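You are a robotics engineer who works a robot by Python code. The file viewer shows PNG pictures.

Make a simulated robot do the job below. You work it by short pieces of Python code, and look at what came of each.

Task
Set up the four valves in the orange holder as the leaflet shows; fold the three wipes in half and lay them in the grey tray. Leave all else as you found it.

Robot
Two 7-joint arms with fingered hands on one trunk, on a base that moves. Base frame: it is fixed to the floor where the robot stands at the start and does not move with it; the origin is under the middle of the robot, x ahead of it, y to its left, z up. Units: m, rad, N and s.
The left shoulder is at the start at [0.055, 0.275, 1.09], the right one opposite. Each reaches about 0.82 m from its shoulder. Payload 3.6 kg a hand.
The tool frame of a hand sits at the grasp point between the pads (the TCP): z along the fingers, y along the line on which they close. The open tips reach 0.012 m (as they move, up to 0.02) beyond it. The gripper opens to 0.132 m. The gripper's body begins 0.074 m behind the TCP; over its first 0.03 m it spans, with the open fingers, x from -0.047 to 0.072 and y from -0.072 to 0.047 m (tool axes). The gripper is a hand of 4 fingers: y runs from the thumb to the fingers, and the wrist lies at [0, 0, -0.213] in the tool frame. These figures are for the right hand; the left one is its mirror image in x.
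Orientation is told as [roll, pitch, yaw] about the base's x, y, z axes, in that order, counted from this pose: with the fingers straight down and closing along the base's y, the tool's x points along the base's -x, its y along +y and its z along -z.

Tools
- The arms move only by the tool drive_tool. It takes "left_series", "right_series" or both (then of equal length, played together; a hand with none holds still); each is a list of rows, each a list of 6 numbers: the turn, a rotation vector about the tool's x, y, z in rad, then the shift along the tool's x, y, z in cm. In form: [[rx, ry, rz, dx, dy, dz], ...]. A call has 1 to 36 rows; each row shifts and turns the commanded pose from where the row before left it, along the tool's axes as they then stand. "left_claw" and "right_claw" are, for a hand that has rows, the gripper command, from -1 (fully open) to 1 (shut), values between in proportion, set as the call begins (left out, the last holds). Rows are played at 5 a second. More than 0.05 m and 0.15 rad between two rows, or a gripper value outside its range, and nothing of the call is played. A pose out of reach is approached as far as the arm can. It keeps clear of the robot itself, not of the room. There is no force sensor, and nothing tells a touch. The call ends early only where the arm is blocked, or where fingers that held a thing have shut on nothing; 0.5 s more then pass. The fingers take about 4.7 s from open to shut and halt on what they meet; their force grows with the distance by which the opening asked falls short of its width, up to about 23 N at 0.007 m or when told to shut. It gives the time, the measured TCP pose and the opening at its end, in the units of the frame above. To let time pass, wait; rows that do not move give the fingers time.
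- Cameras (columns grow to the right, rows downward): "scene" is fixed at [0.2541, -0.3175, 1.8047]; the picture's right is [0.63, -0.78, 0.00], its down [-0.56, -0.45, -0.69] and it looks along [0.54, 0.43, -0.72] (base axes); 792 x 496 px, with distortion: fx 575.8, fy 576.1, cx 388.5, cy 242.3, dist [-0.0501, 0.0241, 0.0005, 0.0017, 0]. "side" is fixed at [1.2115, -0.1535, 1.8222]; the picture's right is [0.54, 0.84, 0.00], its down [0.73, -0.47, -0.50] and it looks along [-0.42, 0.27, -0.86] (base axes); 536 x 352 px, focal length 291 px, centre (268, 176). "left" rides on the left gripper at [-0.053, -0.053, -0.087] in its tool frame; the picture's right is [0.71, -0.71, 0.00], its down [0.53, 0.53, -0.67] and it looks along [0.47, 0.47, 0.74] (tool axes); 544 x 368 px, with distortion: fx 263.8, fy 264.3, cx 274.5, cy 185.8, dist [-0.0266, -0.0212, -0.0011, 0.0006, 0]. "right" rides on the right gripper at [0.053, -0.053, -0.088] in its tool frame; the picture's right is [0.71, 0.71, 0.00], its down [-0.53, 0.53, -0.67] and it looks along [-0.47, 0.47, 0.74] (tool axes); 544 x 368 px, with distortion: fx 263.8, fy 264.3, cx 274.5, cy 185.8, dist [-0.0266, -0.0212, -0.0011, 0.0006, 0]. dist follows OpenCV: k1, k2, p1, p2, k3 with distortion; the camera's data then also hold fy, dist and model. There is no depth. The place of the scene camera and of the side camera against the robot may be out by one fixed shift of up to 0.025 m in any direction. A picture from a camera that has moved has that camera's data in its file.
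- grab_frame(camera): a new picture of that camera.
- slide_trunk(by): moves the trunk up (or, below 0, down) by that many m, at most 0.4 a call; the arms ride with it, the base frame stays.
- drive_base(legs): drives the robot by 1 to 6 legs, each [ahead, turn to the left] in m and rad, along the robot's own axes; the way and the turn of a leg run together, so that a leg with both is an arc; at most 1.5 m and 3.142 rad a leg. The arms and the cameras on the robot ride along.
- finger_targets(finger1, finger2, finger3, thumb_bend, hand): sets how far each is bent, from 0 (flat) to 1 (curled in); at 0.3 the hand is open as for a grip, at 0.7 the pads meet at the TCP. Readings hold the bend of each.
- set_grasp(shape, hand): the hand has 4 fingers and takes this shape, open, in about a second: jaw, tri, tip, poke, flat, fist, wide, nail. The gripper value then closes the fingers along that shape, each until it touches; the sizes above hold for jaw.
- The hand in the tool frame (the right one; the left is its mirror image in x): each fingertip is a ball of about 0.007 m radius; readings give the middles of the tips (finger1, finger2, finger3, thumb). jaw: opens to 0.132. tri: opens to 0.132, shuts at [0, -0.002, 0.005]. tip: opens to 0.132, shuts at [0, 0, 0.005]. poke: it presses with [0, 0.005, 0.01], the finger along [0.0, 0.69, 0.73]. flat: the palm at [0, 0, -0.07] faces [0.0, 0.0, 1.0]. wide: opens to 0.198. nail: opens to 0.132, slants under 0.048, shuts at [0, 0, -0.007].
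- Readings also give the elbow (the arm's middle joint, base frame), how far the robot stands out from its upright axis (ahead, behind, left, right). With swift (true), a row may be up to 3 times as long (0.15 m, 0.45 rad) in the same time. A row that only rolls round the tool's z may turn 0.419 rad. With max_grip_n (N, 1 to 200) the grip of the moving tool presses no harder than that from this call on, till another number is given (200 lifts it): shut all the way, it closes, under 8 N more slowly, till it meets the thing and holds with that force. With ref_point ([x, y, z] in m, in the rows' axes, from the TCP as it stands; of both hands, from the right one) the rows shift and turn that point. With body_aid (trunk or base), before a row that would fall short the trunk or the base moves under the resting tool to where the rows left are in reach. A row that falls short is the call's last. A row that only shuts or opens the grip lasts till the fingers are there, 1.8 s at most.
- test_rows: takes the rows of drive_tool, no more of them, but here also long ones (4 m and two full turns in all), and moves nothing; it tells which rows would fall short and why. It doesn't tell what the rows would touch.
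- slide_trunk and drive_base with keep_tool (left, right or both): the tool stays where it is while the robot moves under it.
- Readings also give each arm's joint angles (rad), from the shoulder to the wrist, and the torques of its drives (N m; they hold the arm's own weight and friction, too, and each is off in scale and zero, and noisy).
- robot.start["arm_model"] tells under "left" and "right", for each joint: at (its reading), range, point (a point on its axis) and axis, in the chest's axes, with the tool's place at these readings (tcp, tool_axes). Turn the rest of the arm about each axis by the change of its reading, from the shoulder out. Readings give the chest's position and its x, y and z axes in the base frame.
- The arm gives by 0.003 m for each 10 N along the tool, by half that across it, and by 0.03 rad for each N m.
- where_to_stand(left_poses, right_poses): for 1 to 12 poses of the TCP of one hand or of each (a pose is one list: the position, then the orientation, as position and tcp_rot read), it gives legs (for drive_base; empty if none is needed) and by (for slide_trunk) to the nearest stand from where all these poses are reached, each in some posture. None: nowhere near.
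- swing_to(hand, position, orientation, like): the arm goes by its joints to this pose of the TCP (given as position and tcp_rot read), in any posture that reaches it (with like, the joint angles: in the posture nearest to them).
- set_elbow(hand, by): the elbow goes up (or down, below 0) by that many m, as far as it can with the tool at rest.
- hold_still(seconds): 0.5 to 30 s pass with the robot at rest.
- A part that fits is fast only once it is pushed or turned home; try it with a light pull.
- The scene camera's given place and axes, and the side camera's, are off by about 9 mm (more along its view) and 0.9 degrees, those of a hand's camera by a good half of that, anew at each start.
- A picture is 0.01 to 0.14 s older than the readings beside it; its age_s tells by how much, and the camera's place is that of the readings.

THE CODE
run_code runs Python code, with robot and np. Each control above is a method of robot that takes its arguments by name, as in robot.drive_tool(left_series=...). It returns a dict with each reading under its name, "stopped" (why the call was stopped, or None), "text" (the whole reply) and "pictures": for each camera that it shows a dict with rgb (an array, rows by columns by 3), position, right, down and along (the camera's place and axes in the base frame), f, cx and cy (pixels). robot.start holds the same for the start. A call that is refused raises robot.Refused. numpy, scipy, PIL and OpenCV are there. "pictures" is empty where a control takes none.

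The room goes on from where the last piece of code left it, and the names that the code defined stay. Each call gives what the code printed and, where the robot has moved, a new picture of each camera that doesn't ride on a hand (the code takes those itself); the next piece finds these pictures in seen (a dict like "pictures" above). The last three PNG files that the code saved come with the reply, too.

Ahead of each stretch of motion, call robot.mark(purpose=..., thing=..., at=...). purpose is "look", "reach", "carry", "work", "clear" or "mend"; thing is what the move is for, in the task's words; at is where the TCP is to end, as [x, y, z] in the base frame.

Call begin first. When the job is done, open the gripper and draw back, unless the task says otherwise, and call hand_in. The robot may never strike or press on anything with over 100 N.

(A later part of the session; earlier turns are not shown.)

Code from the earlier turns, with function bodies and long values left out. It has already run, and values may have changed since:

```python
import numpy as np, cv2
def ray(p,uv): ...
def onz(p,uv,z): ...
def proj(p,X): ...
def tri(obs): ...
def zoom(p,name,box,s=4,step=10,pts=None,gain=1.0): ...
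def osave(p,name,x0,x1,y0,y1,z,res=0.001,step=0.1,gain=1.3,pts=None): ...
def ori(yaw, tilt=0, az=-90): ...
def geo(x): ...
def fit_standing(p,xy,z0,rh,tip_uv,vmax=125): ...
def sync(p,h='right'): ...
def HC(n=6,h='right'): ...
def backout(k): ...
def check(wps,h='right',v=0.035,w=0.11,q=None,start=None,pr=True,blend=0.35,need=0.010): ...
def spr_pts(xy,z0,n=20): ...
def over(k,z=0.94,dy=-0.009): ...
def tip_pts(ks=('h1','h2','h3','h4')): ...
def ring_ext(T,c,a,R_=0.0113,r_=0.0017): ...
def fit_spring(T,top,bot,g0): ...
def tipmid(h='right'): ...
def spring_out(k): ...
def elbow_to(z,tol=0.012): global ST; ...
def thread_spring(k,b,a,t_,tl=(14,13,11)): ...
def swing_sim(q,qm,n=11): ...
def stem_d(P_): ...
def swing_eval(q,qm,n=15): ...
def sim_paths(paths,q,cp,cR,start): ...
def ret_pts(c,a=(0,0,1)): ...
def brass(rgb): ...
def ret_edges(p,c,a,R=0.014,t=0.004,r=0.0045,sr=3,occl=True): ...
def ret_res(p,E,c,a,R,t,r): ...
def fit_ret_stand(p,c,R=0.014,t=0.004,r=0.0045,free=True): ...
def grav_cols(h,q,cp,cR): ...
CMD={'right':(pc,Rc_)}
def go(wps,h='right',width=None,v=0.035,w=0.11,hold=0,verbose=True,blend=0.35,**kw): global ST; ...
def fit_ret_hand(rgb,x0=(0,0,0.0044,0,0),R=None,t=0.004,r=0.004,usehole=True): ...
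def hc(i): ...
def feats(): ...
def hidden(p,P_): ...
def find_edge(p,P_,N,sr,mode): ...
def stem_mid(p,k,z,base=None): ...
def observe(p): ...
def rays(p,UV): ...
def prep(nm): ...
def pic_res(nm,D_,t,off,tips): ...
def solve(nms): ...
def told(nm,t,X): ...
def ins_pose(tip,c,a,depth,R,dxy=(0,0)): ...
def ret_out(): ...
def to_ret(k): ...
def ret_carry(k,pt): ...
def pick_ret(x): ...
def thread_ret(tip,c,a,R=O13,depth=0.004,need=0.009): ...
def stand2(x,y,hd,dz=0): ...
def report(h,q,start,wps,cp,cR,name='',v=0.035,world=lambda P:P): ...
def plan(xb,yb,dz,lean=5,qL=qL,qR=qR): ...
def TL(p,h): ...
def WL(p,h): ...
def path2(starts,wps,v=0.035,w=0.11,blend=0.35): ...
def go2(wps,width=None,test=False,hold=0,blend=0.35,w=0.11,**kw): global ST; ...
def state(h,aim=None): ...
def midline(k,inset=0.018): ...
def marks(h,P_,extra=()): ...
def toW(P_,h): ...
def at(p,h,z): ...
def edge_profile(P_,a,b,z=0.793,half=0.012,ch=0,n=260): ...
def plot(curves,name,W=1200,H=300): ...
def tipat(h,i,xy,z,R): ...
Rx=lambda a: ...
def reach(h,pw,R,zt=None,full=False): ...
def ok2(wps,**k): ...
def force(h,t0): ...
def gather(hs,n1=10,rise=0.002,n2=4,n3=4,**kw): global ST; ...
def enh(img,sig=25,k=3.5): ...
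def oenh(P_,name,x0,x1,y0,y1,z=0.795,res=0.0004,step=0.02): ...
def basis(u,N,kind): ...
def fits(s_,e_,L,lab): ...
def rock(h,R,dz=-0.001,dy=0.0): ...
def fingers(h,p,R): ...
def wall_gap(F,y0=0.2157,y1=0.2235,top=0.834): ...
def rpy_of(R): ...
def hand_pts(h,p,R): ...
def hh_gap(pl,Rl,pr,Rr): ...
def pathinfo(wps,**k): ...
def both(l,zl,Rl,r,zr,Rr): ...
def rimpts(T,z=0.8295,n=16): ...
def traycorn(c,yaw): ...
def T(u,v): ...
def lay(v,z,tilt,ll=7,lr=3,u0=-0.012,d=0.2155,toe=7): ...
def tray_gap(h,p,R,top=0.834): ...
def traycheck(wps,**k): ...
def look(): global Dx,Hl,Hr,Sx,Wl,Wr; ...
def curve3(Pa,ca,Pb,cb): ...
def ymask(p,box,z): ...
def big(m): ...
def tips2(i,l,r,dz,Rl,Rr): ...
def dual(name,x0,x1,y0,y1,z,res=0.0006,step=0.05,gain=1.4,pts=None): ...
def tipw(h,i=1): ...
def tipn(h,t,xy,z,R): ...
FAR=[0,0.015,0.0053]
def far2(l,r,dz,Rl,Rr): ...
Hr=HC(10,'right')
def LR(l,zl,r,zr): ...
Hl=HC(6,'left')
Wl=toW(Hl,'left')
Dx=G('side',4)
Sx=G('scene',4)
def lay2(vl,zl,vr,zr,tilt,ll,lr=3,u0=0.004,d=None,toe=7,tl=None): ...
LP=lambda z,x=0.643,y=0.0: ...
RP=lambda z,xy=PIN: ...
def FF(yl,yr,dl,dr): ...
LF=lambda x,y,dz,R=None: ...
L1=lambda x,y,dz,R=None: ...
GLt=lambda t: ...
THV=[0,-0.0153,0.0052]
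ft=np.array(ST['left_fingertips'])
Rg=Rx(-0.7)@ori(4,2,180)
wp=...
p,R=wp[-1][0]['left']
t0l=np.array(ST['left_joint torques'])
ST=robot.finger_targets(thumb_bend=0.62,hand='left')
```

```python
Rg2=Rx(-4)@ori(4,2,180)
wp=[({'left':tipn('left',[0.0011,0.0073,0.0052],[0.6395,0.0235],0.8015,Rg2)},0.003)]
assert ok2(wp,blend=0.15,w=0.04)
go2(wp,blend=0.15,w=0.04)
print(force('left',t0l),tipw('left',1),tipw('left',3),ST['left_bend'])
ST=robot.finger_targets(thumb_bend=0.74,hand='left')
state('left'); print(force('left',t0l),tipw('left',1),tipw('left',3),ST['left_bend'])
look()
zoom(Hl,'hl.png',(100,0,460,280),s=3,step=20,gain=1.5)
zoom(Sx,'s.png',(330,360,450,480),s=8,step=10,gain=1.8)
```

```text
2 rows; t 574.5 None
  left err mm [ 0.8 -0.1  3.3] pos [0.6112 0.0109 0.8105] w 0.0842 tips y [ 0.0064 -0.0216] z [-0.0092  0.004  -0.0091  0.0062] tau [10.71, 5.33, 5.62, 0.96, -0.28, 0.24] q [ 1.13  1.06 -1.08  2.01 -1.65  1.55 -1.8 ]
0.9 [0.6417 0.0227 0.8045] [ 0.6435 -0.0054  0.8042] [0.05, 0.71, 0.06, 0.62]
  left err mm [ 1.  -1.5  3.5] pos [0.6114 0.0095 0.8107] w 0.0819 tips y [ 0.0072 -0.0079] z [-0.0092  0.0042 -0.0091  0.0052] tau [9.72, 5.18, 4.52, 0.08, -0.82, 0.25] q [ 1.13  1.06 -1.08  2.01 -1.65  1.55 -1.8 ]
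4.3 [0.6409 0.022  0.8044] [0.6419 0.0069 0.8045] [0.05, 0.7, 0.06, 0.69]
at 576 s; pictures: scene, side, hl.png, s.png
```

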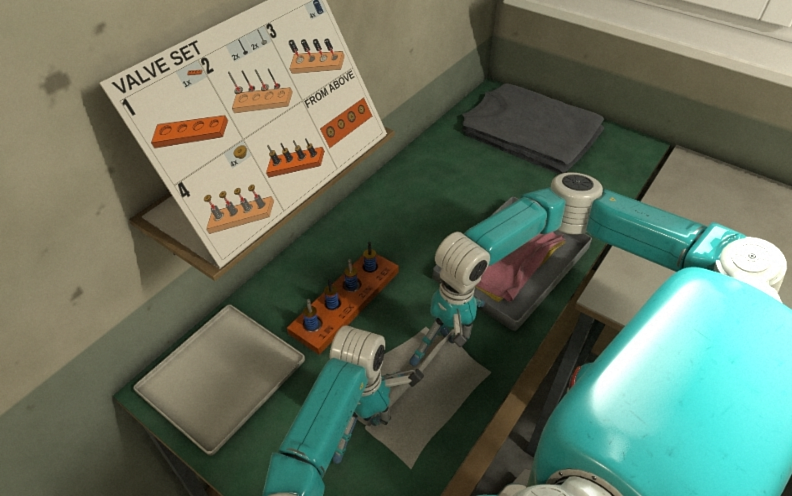

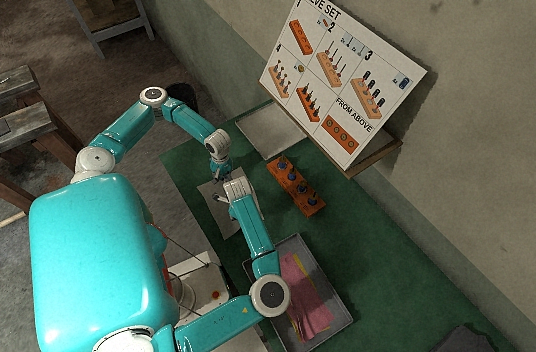

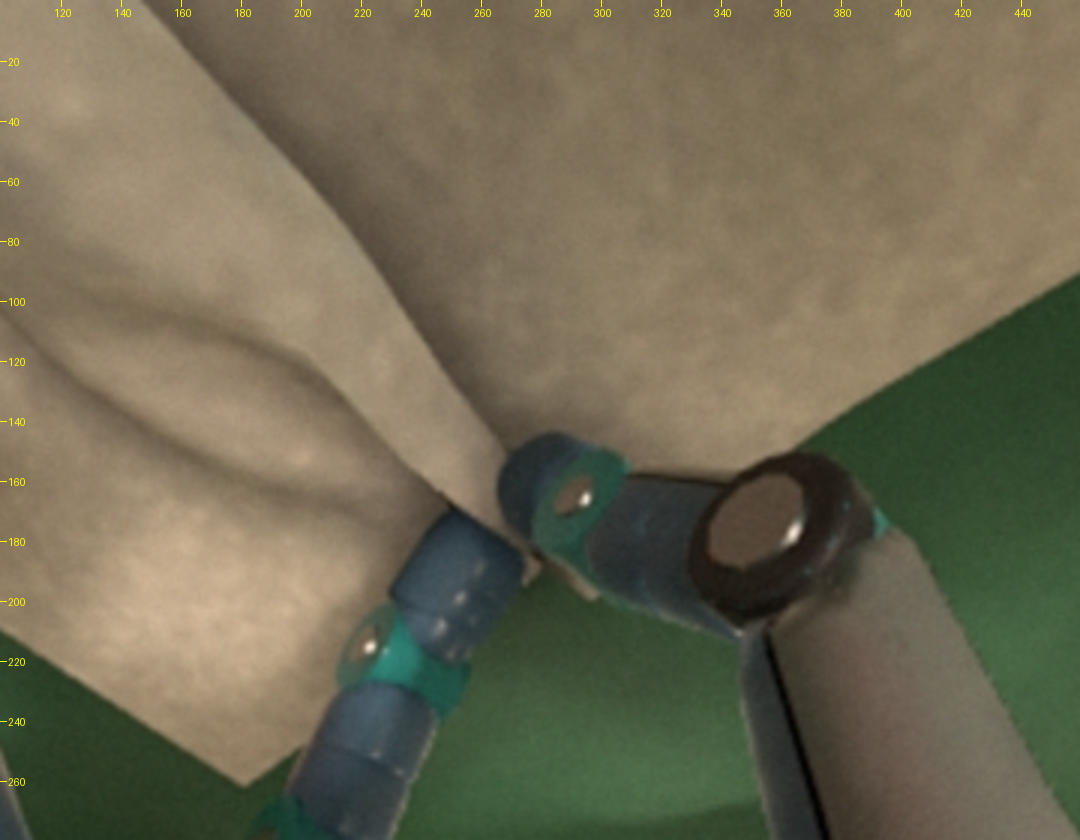

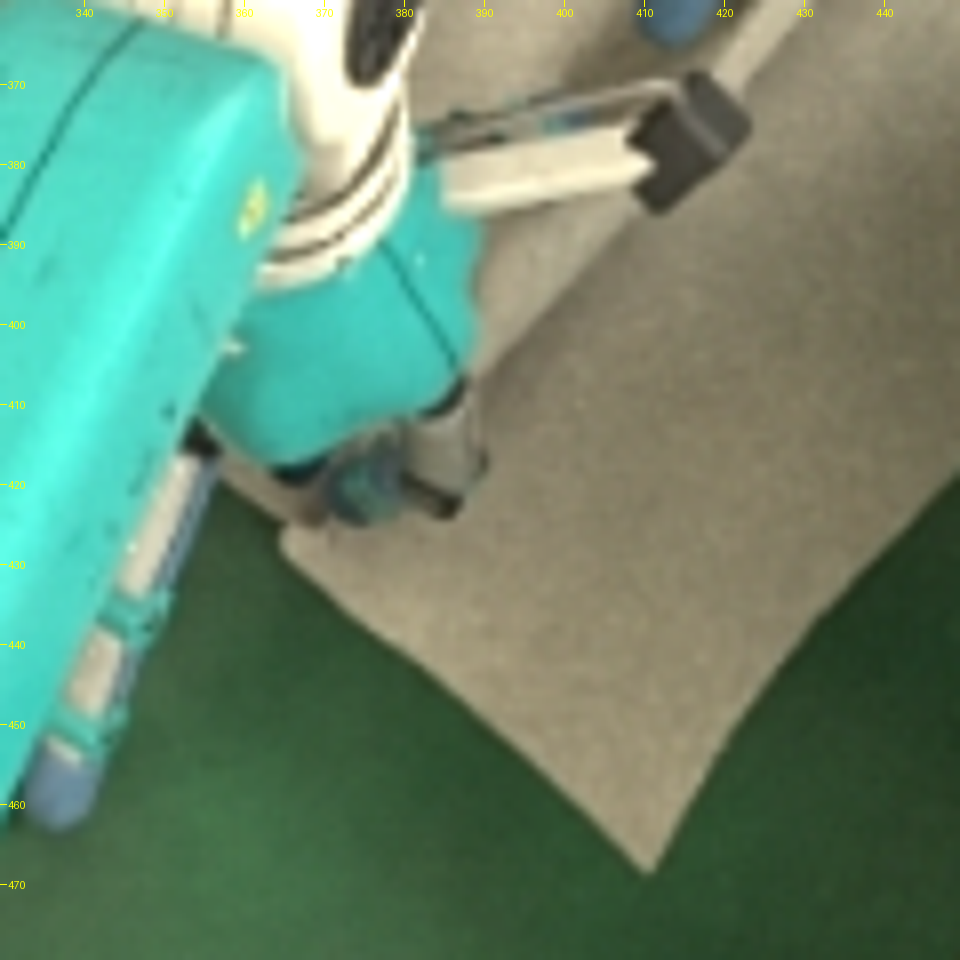

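```python
ST=robot.finger_targets(finger2=0.74,thumb_bend=0.74,hand='left')
state('left')
zr=CMD['right'][0][2]
wp=[({'left':(at([0.641,0.013,0.8],'left',0.822),Rx(-2)@ori(5,3,180))},0.006),({'left':(at([0.634,0.0,0.8],'left',0.861),Rx(2)@ori(6,6,180))},0.012)]
P=pathinfo([({'left':w_[0]['left'],'right':CMD['right']},w_[1]) for w_ in wp],blend=0.2)
assert ok2(wp,blend=0.2)
robot.mark(purpose='carry',thing='white wipe',at=wp[-1][0]['left'][0].tolist())
go2(wp,blend=0.2)
look()
zoom(Sx,'s.png',(320,280,520,496),s=4.5,step=20,gain=1.6)
zoom(Hl,'hl.png',(0,0,544,368),s=2,step=20,gain=1.4)
zoom(Dx,'d.png',(185,160,285,250),s=10,step=10,gain=1.5)
```

```text
left err mm [ 1.  -1.5  3.3] pos [0.6114 0.0095 0.8105] w 0.0819 tips y [ 0.0072 -0.0079] z [-0.0092  0.0042 -0.0091  0.0052] tau [10.32, 5.01, 4.84, -0.13, -0.82, 0.33] q [ 1.13  1.06 -1.08  2.01 -1.65  1.55 -1.8 ]
8 rows; dist [0.214 0.212 0.211 0.21  0.21  0.211 0.212 0.212] 
 gap [0.026, 0.023, 0.019, 0.014, 0.009, 0.007, 0.005, 0.005]
8 rows; t 579.0 None
  left err mm [ 0.4 -0.1  0.6] pos [ 0.604  -0.0058  0.8616] w 0.0819 tips y [ 0.0072 -0.0058] z [-0.0092  0.0042 -0.0091  0.0053] tau [11.29, 5.62, 6.37, 0.51, -0.27, 0.28] q [ 1.14  1.2  -0.97  2.19 -1.6   1.52 -1.7 ]
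at 582 s; pictures: scene, side, s.png, hl.png, d.png
```

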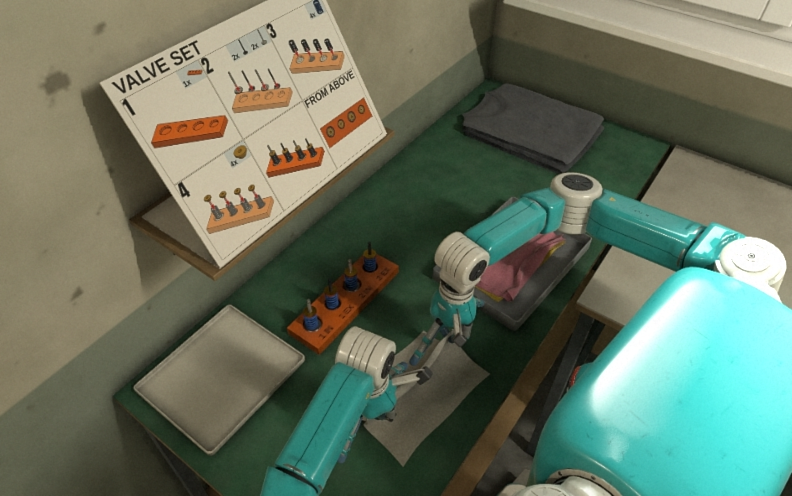

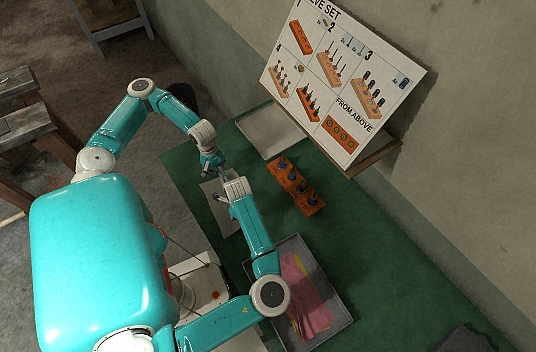

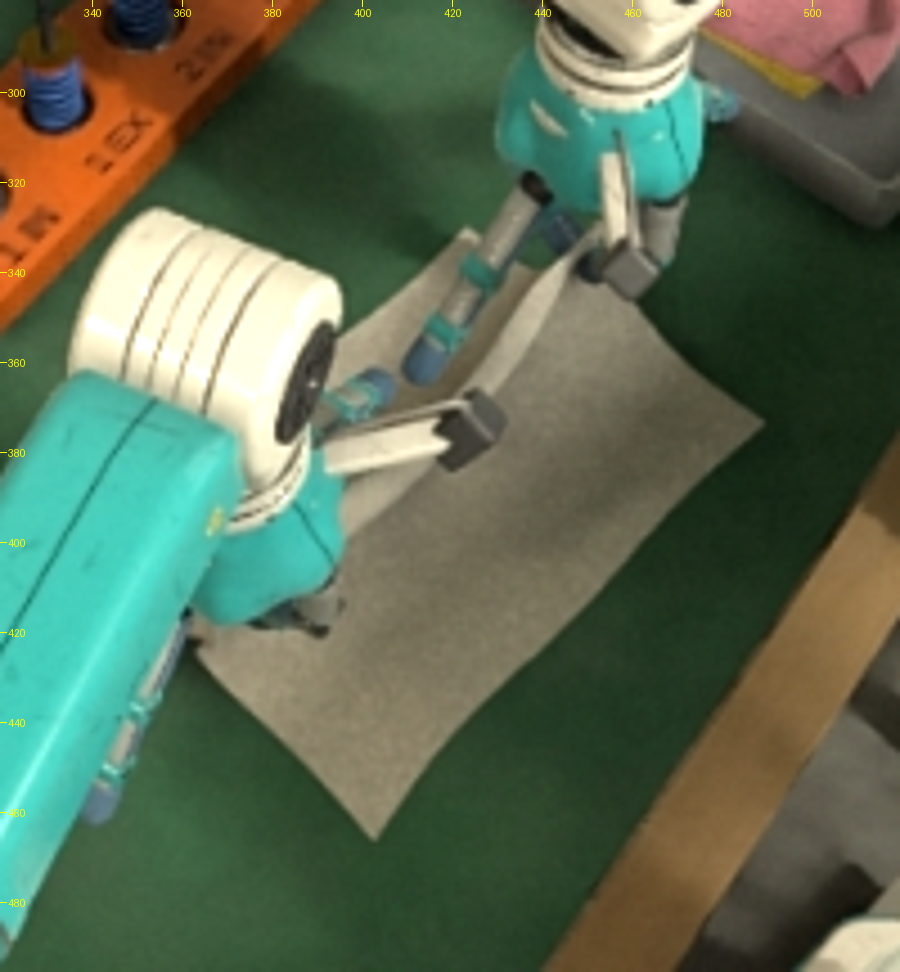

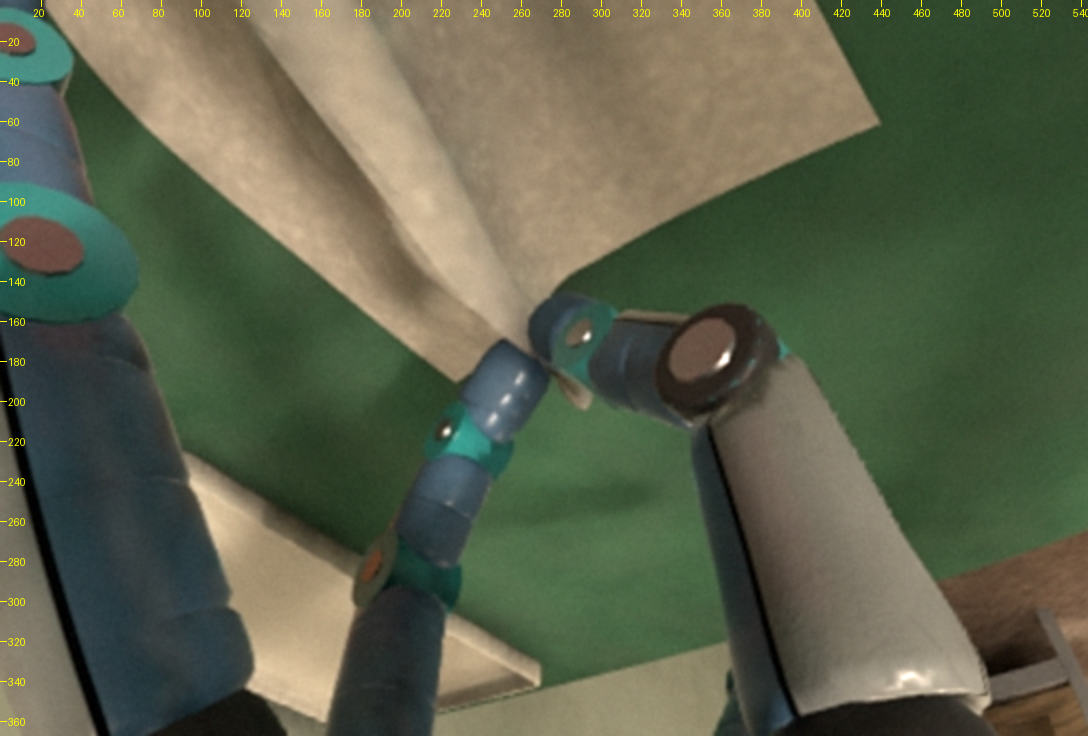

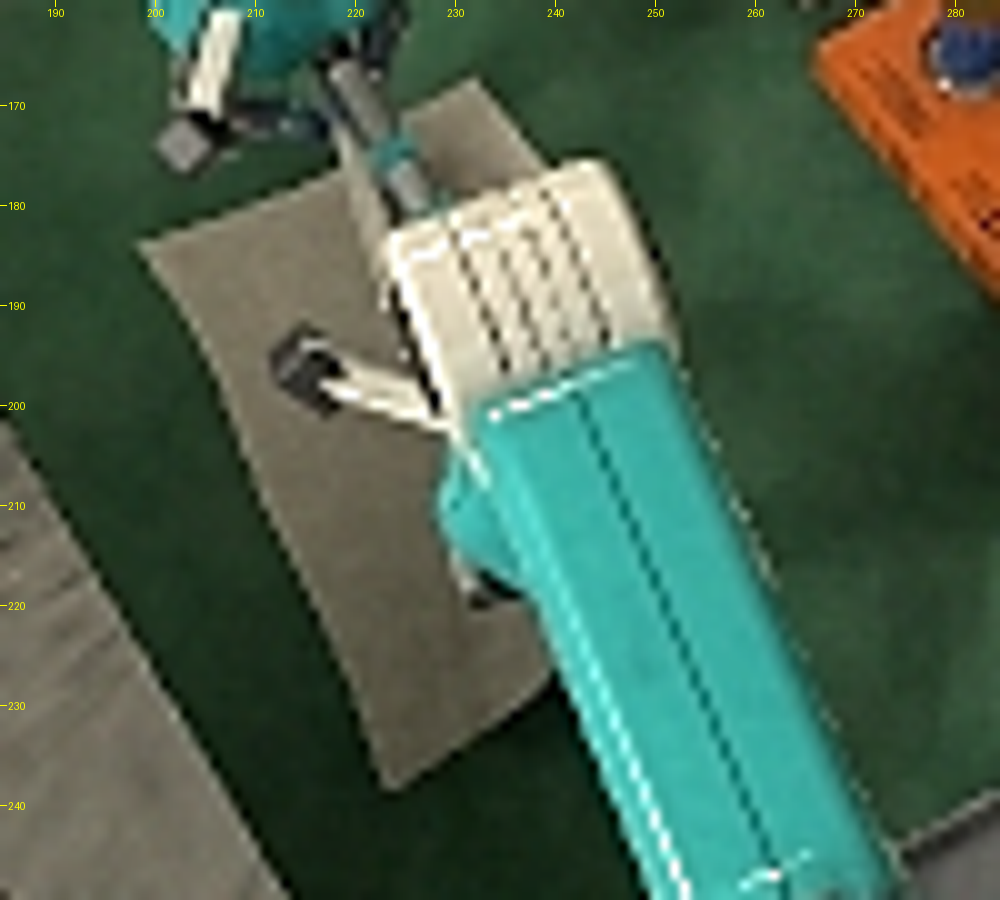

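```python
def curve3(Pa,pts,Pb,poly):
    poly=np.array(poly,float); out=[]
    for uv in pts:
        o,v=ray(Pa,uv); zs=np.linspace(0.785,0.87,171); X=np.array([o+v*(z-o[2])/v[2] for z in zs]); q=proj(Pb,X)
        best=[]
        for qq in q:
            dmin=1e9
            for a,b in zip(poly[:-1],poly[1:]):
                t=np.clip((qq-a)@(b-a)/((b-a)@(b-a)),0,1); dmin=min(dmin,np.linalg.norm(qq-a-t*(b-a)))
            best.append(dmin)
        i=int(np.argmin(best)); out.append(X[i]); print(uv,np.round(X[i],4),round(best[i],2))
    return np.array(out)
print('near corner',tri([(Wl,(439,62)),(Sx,(402.5,466))]),'far corner',tri([(Wl,(229,190)),(Dx,(231.5,167))]))
C=curve3(Wl,[(439,62),(400,77),(360,96),(320,117),(285,137)],Sx,[(402.5,466),(392,454),(380,441),(371,432),(363,424),(356,417)])
print(tipw('left',1),tipw('left',3))
zoom(Sx,'s.png',(345,395,425,475),s=12,step=5,gain=1.8)
zoom(Hr,'hr.png',(0,0,544,368),s=2,step=20,gain=1.5)
```

```text
near corner (array([ 0.605 , -0.0804,  0.7912]), [0.0016, 0.0016]) far corner (array([0.6083, 0.071 , 0.7925]), [0.002, 0.002])
(439, 62) [ 0.6057 -0.0818  0.791 ] 1.78
(400, 77) [ 0.6088 -0.0631  0.787 ] 0.05
(360, 96) [ 0.6129 -0.0407  0.788 ] 0.06
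(320, 117) [ 0.6168 -0.0158  0.79  ] 0.02
(285, 137) [0.6197 0.0088 0.792 ] 0.01
[0.6336 0.0071 0.8558] [ 0.6357 -0.0057  0.8545]
at 582 s; pictures: s.png, hr.png
```

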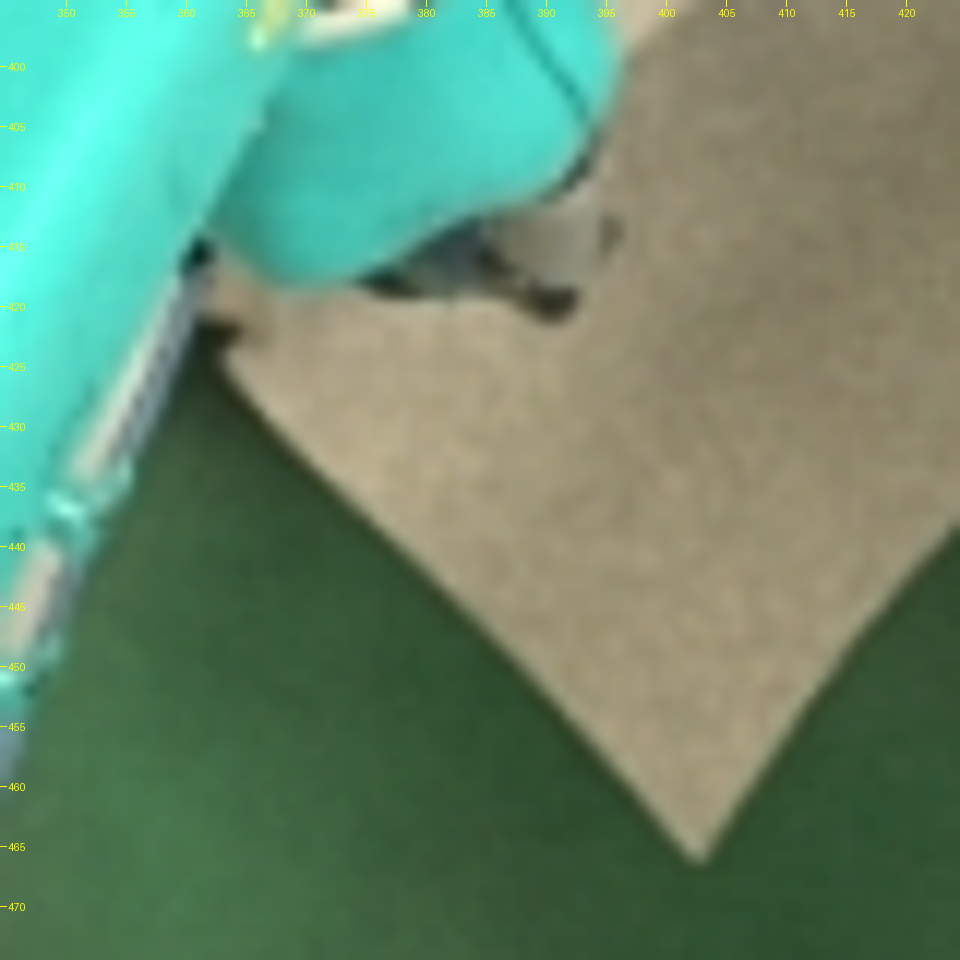

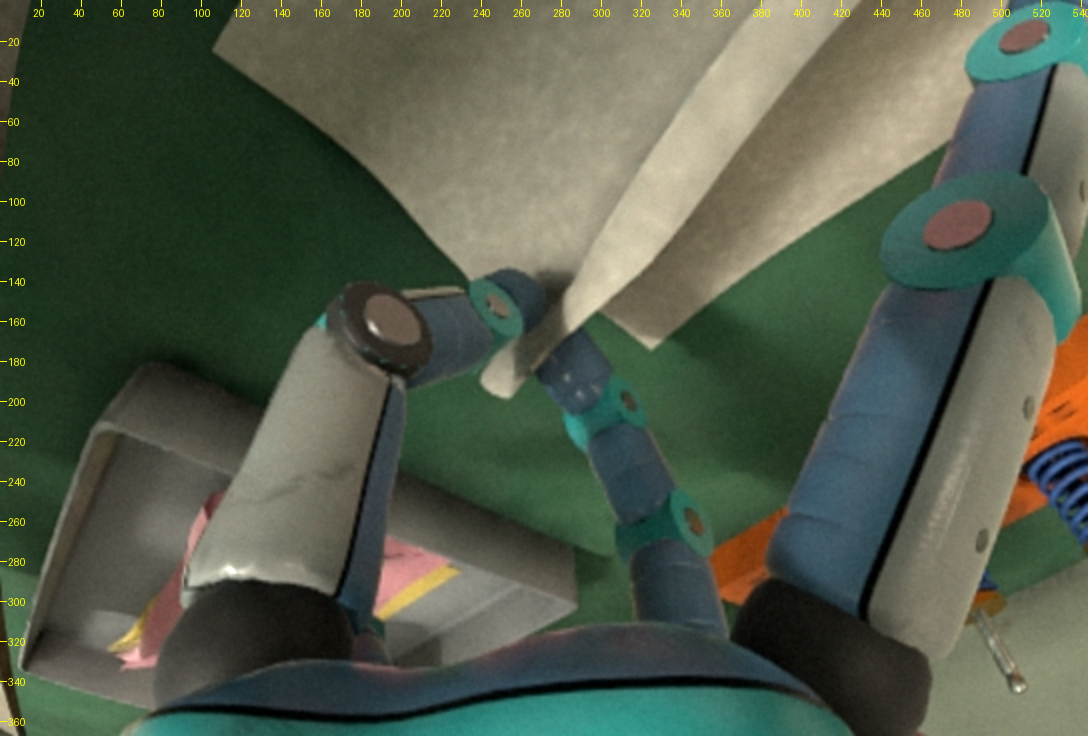

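```python
wp=[({'left':(at([0.634,-0.02,0.8],'left',0.824),Rx(-1)@ori(3,3,180))},0.01)]
assert ok2(wp,blend=0.2)
robot.mark(purpose='mend',thing='white wipe',at=wp[-1][0]['left'][0].tolist())
go2(wp,blend=0.2)
ST=robot.finger_targets(finger2=0.34,thumb_bend=0.34,hand='left')
state('left'); print(tipw('left',1),tipw('left',3))
look()
zoom(Sx,'s.png',(320,300,520,496),s=4.5,step=20,gain=1.6)
zoom(Hl,'hl.png',(0,0,544,368),s=2,step=20,gain=1.4)
osave(Wl,'o1.png',0.58,0.76,-0.13,0.13,0.795,0.0003,0.02,1.5,pts=[tipw('left',1),tipw('left',3)])
```

```text
6 rows; t 585.2 None
  left err mm [ 0.6 -0.5  0.7] pos [ 0.6044 -0.0262  0.8247] w 0.0819 tips y [ 0.0072 -0.0058] z [-0.0092  0.0042 -0.0091  0.0053] tau [10.72, 4.69, 5.6, 1.19, -0.34, 0.28] q [ 1.1   1.16 -1.04  2.22 -1.67  1.52 -1.7 ]
  left err mm [ 0.2 -0.9  0.5] pos [ 0.604  -0.0266  0.8245] w 0.1024 tips y [ 0.0444 -0.0662] z [-0.0092  0.0107 -0.0091  0.0062] tau [11.4, 4.21, 5.87, 0.77, -0.3, 0.21] q [ 1.1   1.16 -1.04  2.22 -1.67  1.52 -1.7 ]
[0.6327 0.0233 0.8114] [ 0.637  -0.0871  0.8179]
at 586 s; pictures: scene, side, s.png, hl.png, o1.png
```

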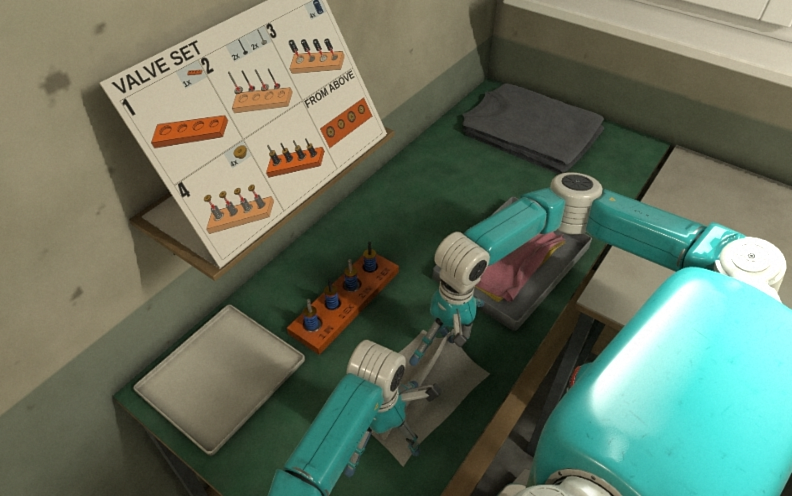

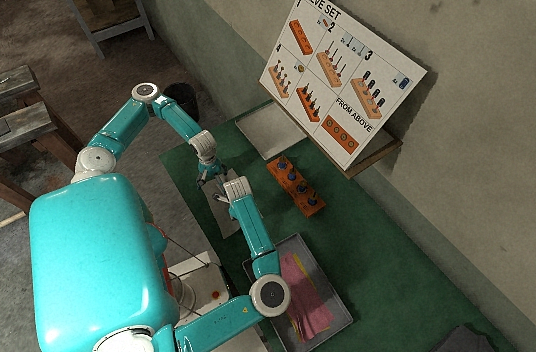

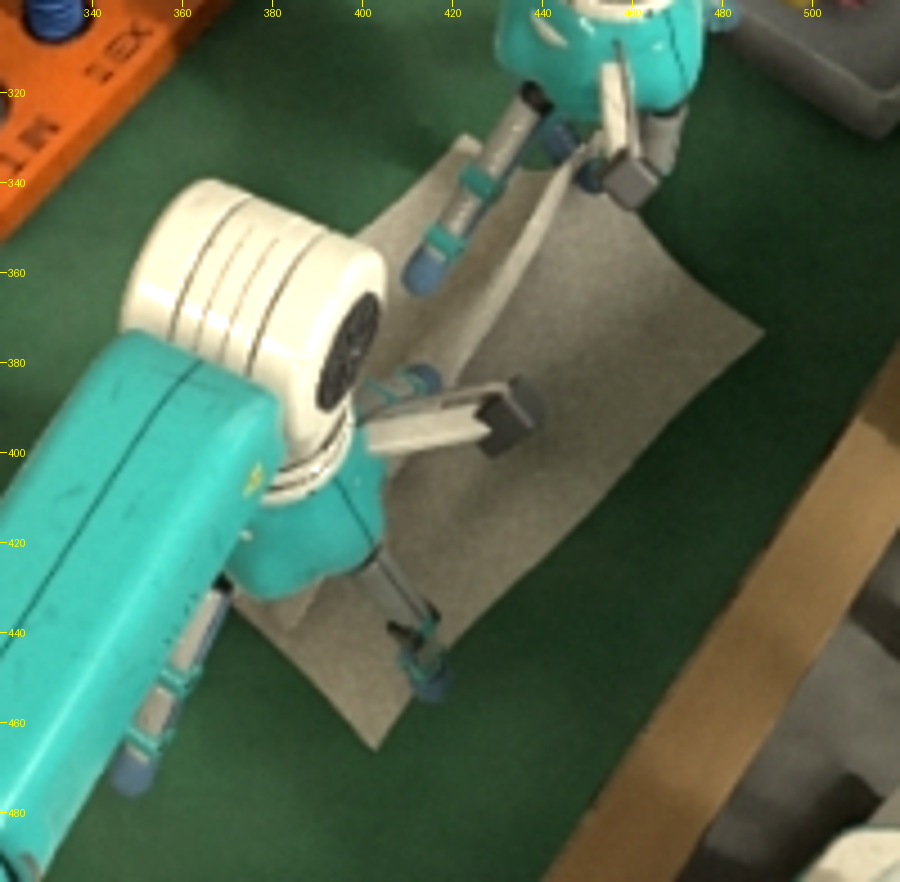

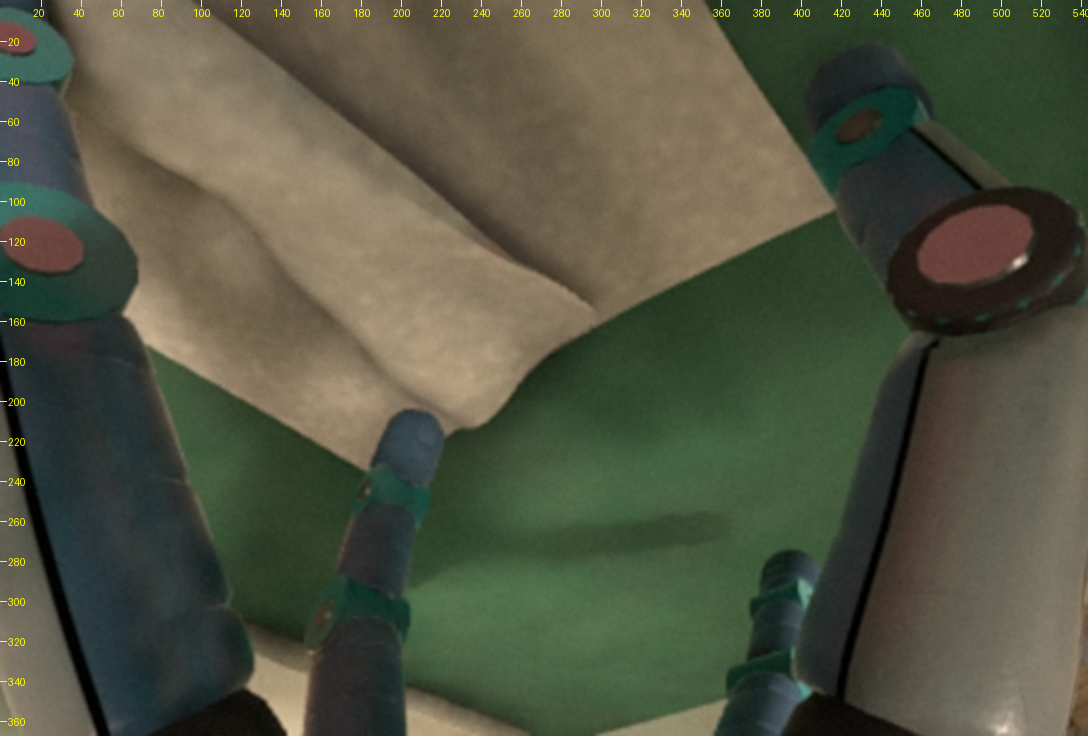

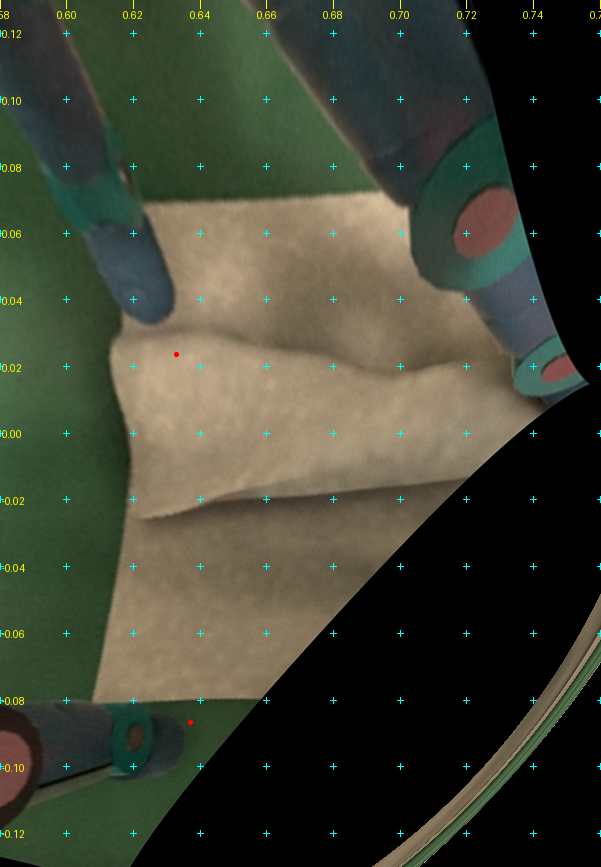

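```python
TO=[0,-0.0655,0.006]; FO=[0,0.065,0.006]
Ra=Rx(7)@ori(0,1,180)
wp=[({'left':tipn('left',TO,[0.63,-0.066],0.822,Rx(4)@ori(1,2,180))},0.012),({'left':tipn('left',TO,[0.629,-0.058],0.810,Ra)},0.008),({'left':tipn('left',TO,[0.629,-0.058],0.8028,Ra)},0.003),({'left':tipn('left',TO,[0.629,-0.061],0.8026,Ra)},0.003),({'left':tipn('left',TO,[0.628,-0.118],0.8026,Ra)},0.008)]
P=pathinfo([({'left':w_[0]['left'],'right':CMD['right']},w_[1]) for w_ in wp],blend=0.15)
go2(wp,blend=0.15,test=True)
assert ok2(wp,blend=0.15)
t0l=np.array(ST['left_joint torques'])
go2(wp,blend=0.15)
print(force('left',t0l),tipw('left',1),tipw('left',3))
look()
zoom(Sx,'s.png',(320,300,520,496),s=4.5,step=20,gain=1.6)
osave(Wl,'o1.png',0.58,0.76,-0.15,0.13,0.795,0.0003,0.02,1.5,pts=[tipw('left',1),tipw('left',3)])
```

```text
16 rows; dist [0.216 0.218 0.219 0.22  0.221 0.222 0.222 0.222 0.222 0.222 0.222 0.223 0.224 0.225 0.226 0.227] 
 gap [0.017, 0.015, 0.015, 0.019, 0.021, 0.022, 0.023, 0.024, 0.025, 0.028, 0.032, 0.036, 0.041, 0.047, 0.053, 0.055]
left 16 rows margins [1.85 1.39 1.49 0.08 0.99 0.47 1.26] maxj2 1.18 minj4 2.21 shelf 0.227
every row is in reach
left fingertips at the last pose, as now bent (base frame): [[0.695, -0.061, 0.827], [0.599, -0.012, 0.811], [0.503, -0.061, 0.824], [0.599, -0.127, 0.802]]
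16 rows; t 590.0 None
  left err mm [0.8 1.7 2.9] pos [ 0.5993 -0.0578  0.8195] w 0.0996 tips y [ 0.0665 -0.0611] z [-0.0092  0.0058 -0.0091  0.0066] tau [7.15, 4.48, 3.5, 2.07, 0.19, 0.37] q [ 1.07  1.18 -1.07  2.43 -1.85  1.55 -1.57]
11.4 [0.6291 0.0147 0.8199] [ 0.6292 -0.1119  0.8041]
at 590 s; pictures: scene, side, s.png, o1.png
```

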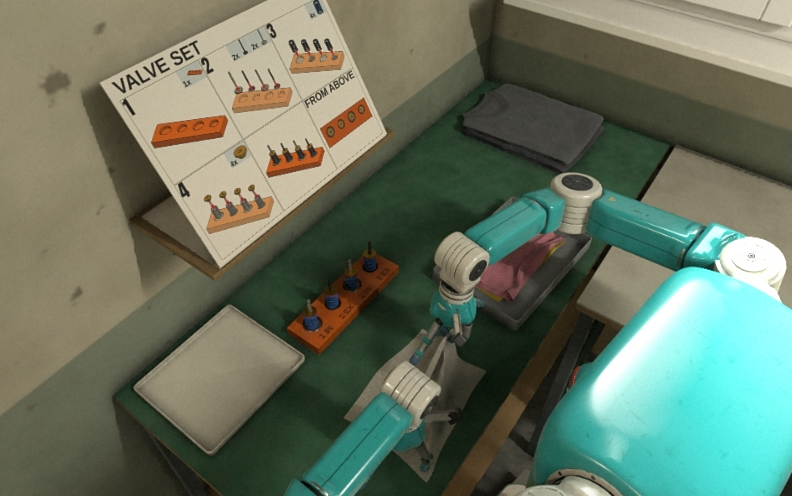

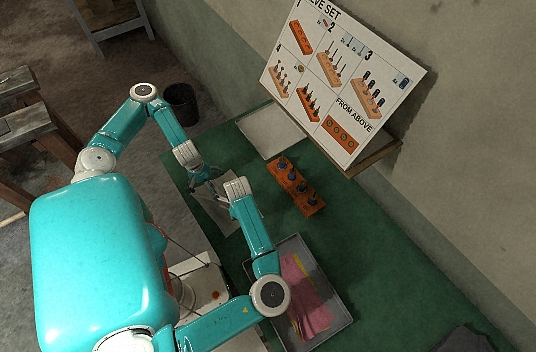

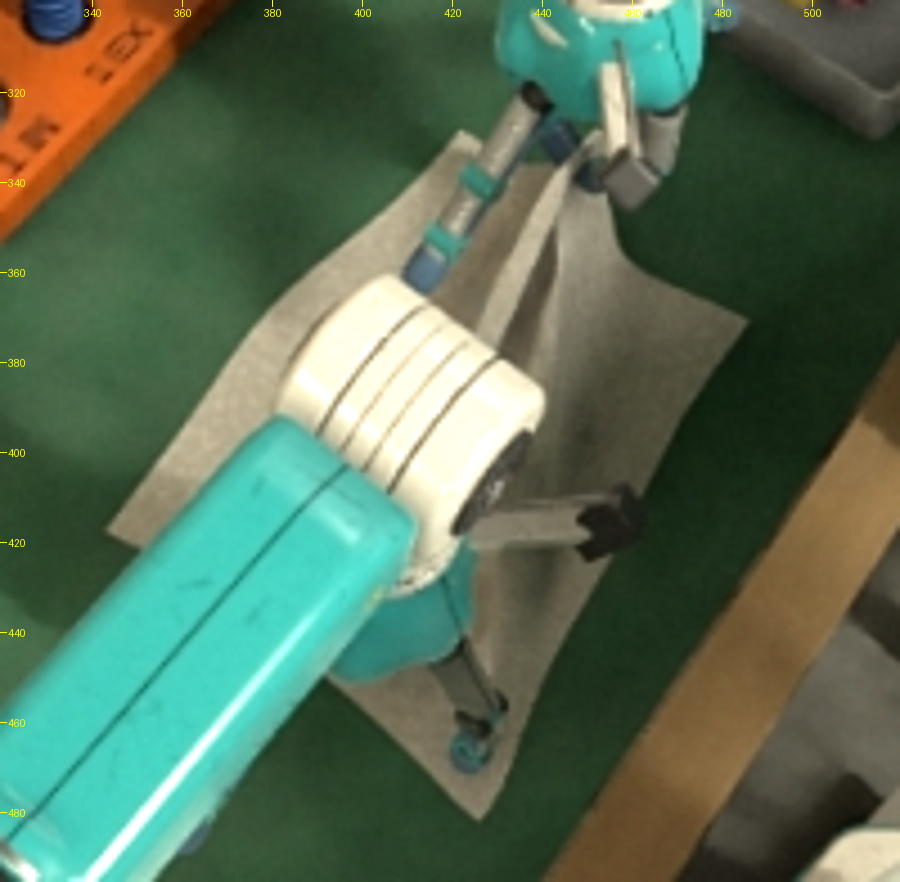

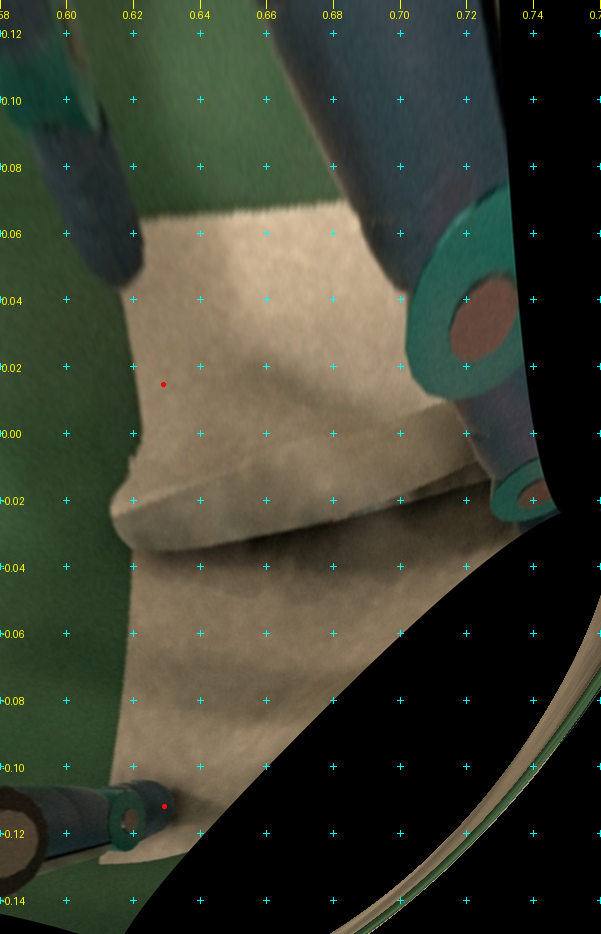

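```python
Rb=Rx(-7)@ori(0,1,180)
RH=CMD['right']; RH2=(RH[0]+[-0.002,0.003,-0.017],RH[1])
wp=[({'left':tipn('left',TO,[0.628,-0.113],0.822,Ra),'right':RH},0.012),
    ({'left':tipn('left',FO,[0.63,0.04],0.826,Rx(-4)@ori(0,1,180)),'right':RH},0.02),
    ({'left':tipn('left',FO,[0.63,0.044],0.810,Rb),'right':RH},0.009),
    ({'left':tipn('left',FO,[0.63,0.044],0.8018,Rb),'right':RH},0.003),
    ({'left':tipn('left',FO,[0.63,0.047],0.8016,Rb),'right':RH},0.003),
    ({'left':tipn('left',FO,[0.633,0.104],0.8016,Rb),'right':RH2},0.008)]
P=pathinfo(wp,blend=0.15)
assert ok2(wp,blend=0.15)
go2(wp,blend=0.15)
print(force('left',t0l),tipw('left',1),tipw('left',3))
look()
zoom(Sx,'s.png',(320,300,520,496),s=4.5,step=20,gain=1.6)
osave(Wl,'o1.png',0.58,0.76,-0.15,0.14,0.795,0.0003,0.02,1.5,pts=[tipw('left',1),tipw('left',3)])
zoom(Hr,'hr.png',(0,0,544,368),s=2,step=20,gain=1.5)
```

```text
18 rows; dist [0.226 0.224 0.221 0.219 0.219 0.22  0.221 0.221 0.222 0.222 0.22  0.219 0.219 0.218 0.218 0.218 0.219 0.219] 
 gap [0.053, 0.047, 0.036, 0.024, 0.021, 0.023, 0.024, 0.026, 0.027, 0.025, 0.022, 0.02, 0.02, 0.02, 0.022, 0.025, 0.029, 0.031]
18 rows; t 594.2 None
  left err mm [ 0.8 -0.8  2.6] pos [0.6025 0.0337 0.8181] w 0.1019 tips y [ 0.0589 -0.0666] z [-0.0092  0.0075 -0.0091  0.005 ] tau [12.09, 4.22, 4.99, -0.26, -0.85, 0.15] q [ 1.17  1.04 -1.08  1.88 -1.59  1.59 -1.97]
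  right err mm [-0.1  1.1 -0.2] pos [ 0.8165 -0.0116  0.8433] w 0.086 tips y [ 0.0057 -0.0095] z [-0.0125  0.0033 -0.0097  0.0063] tau [13.06, 1.91, 5.26, 1.48, 0.0, -0.04] q [ 1.46  0.32 -1.17  1.6   1.39 -1.64  1.51]
0.2 [0.6339 0.097  0.8024] [ 0.6326 -0.0273  0.8191]
at 594 s; pictures: scene, side, s.png, o1.png, hr.png
```

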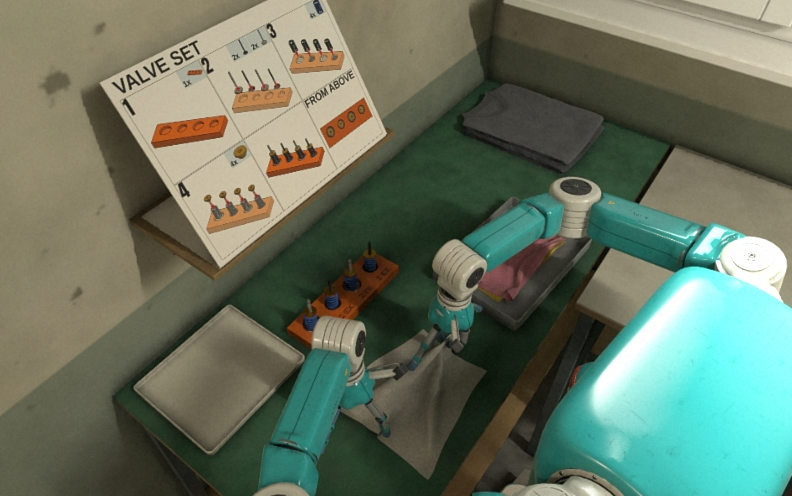

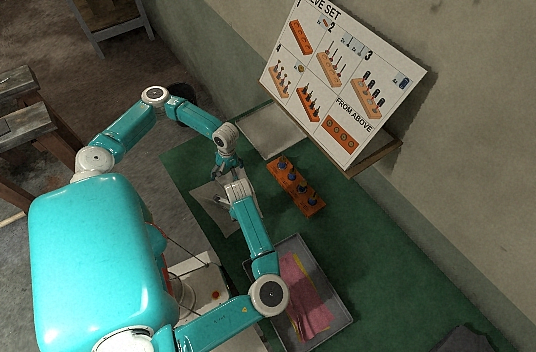

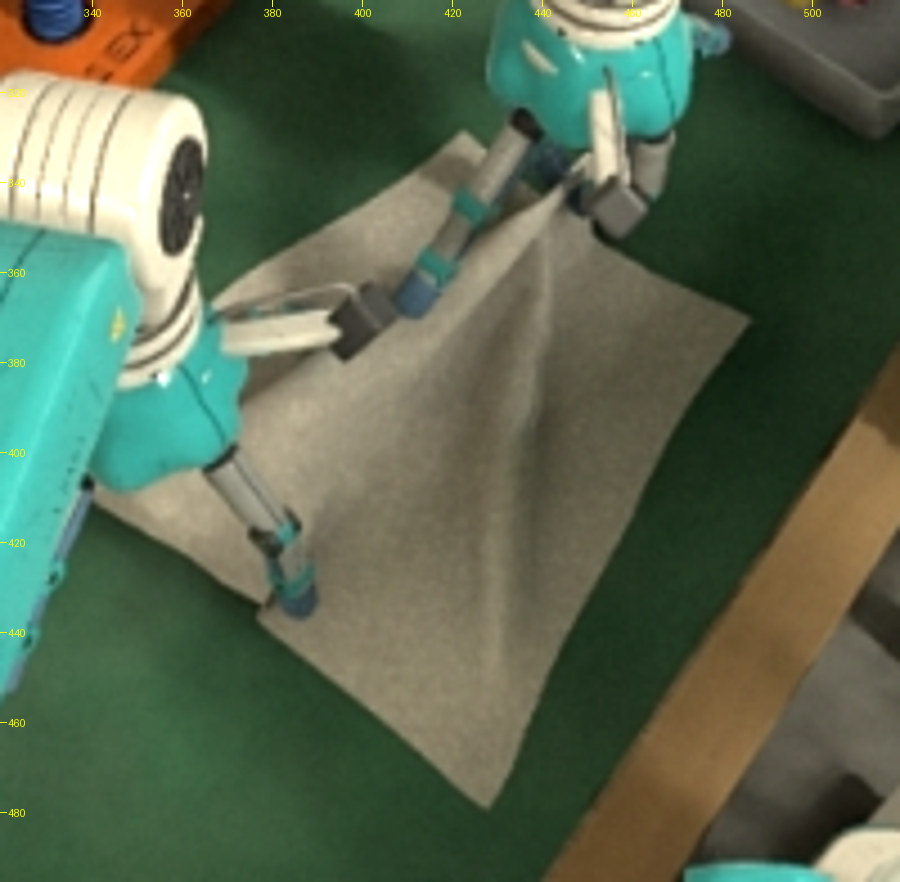

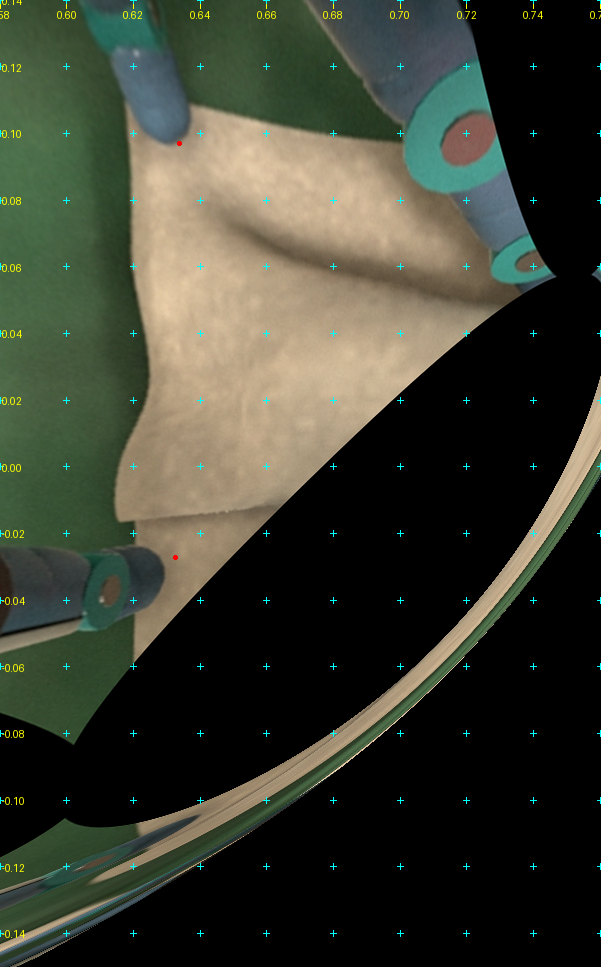

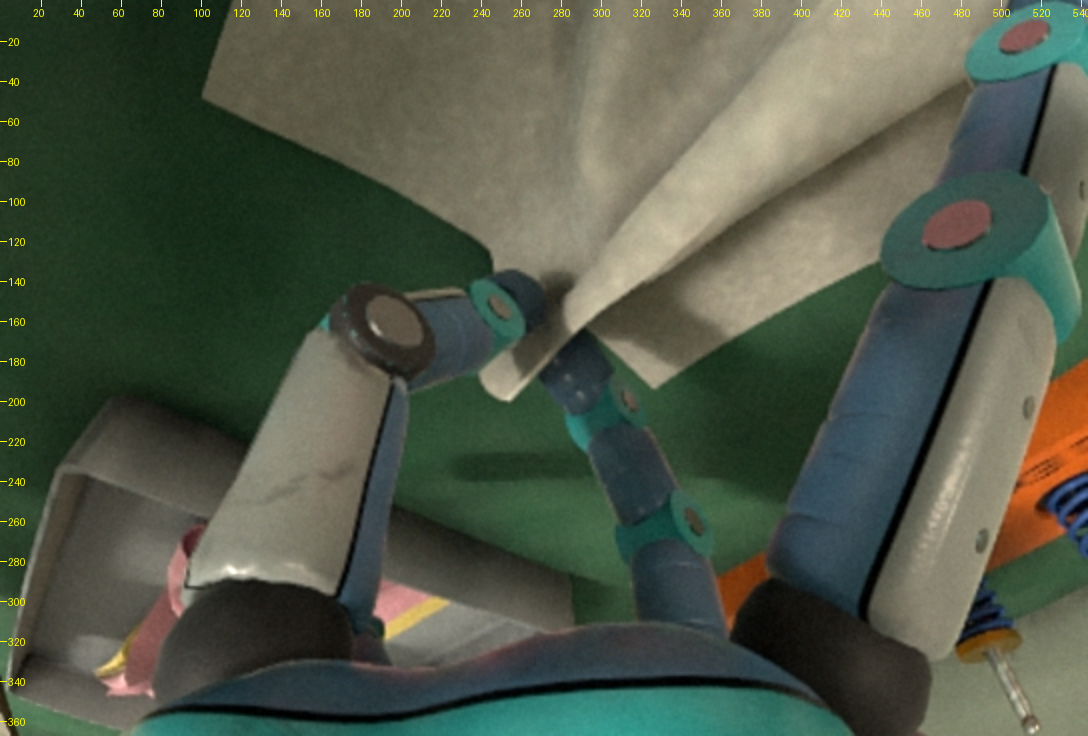

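```python
Rc_=Rx(0)@ori(2,2,180)
wp=[({'left':tipn('left',FO,[0.633,0.101],0.822,Rx(-5)@ori(0,1,180))},0.012),({'left':(at([0.639,0.0,0.8],'left',0.836),Rc_)},0.02)]
P=pathinfo([({'left':w_[0]['left'],'right':CMD['right']},w_[1]) for w_ in wp],blend=0.25)
assert ok2(wp,blend=0.25)
go2(wp,blend=0.25)
ST=robot.finger_targets(finger2=0.605,thumb_bend=0.605,hand='left')
state('left'); t0l=np.array(ST['left_joint torques'])
look()
osave(Wl,'o1.png',0.58,0.76,-0.15,0.14,0.795,0.0003,0.02,1.5,pts=[tipw('left',1),tipw('left',3)])
zoom(Hl,'hl.png',(0,0,544,368),s=2,step=20,gain=1.4)
print(onz(Sx,(428,479.5),0.794))
```

```text
5 rows; dist [0.218 0.216 0.212 0.207 0.205] 
 gap [0.029, 0.025, 0.013, -0.001, -0.003]
5 rows; t 595.6 None
  left err mm [ 0.4 -0.2  0.4] pos [ 0.609  -0.0059  0.8364] w 0.1019 tips y [ 0.0664 -0.0666] z [-0.0092  0.0049 -0.0091  0.005 ] tau [11.42, 4.82, 6.57, 0.63, -0.32, 0.22] q [ 1.15  1.12 -1.05  2.14 -1.66  1.56 -1.74]
  left err mm [ 0.1 -0.2  0.1] pos [ 0.6087 -0.0059  0.8361] w 0.0844 tips y [ 0.0247 -0.0252] z [-0.0092  0.0062 -0.0091  0.0049] tau [11.74, 4.44, 6.53, 0.7, -0.34, 0.2] q [ 1.15  1.12 -1.05  2.14 -1.66  1.56 -1.74]
[ 0.6114 -0.1285  0.794 ]
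at 597 s; pictures: scene, side, o1.png, hl.png
```

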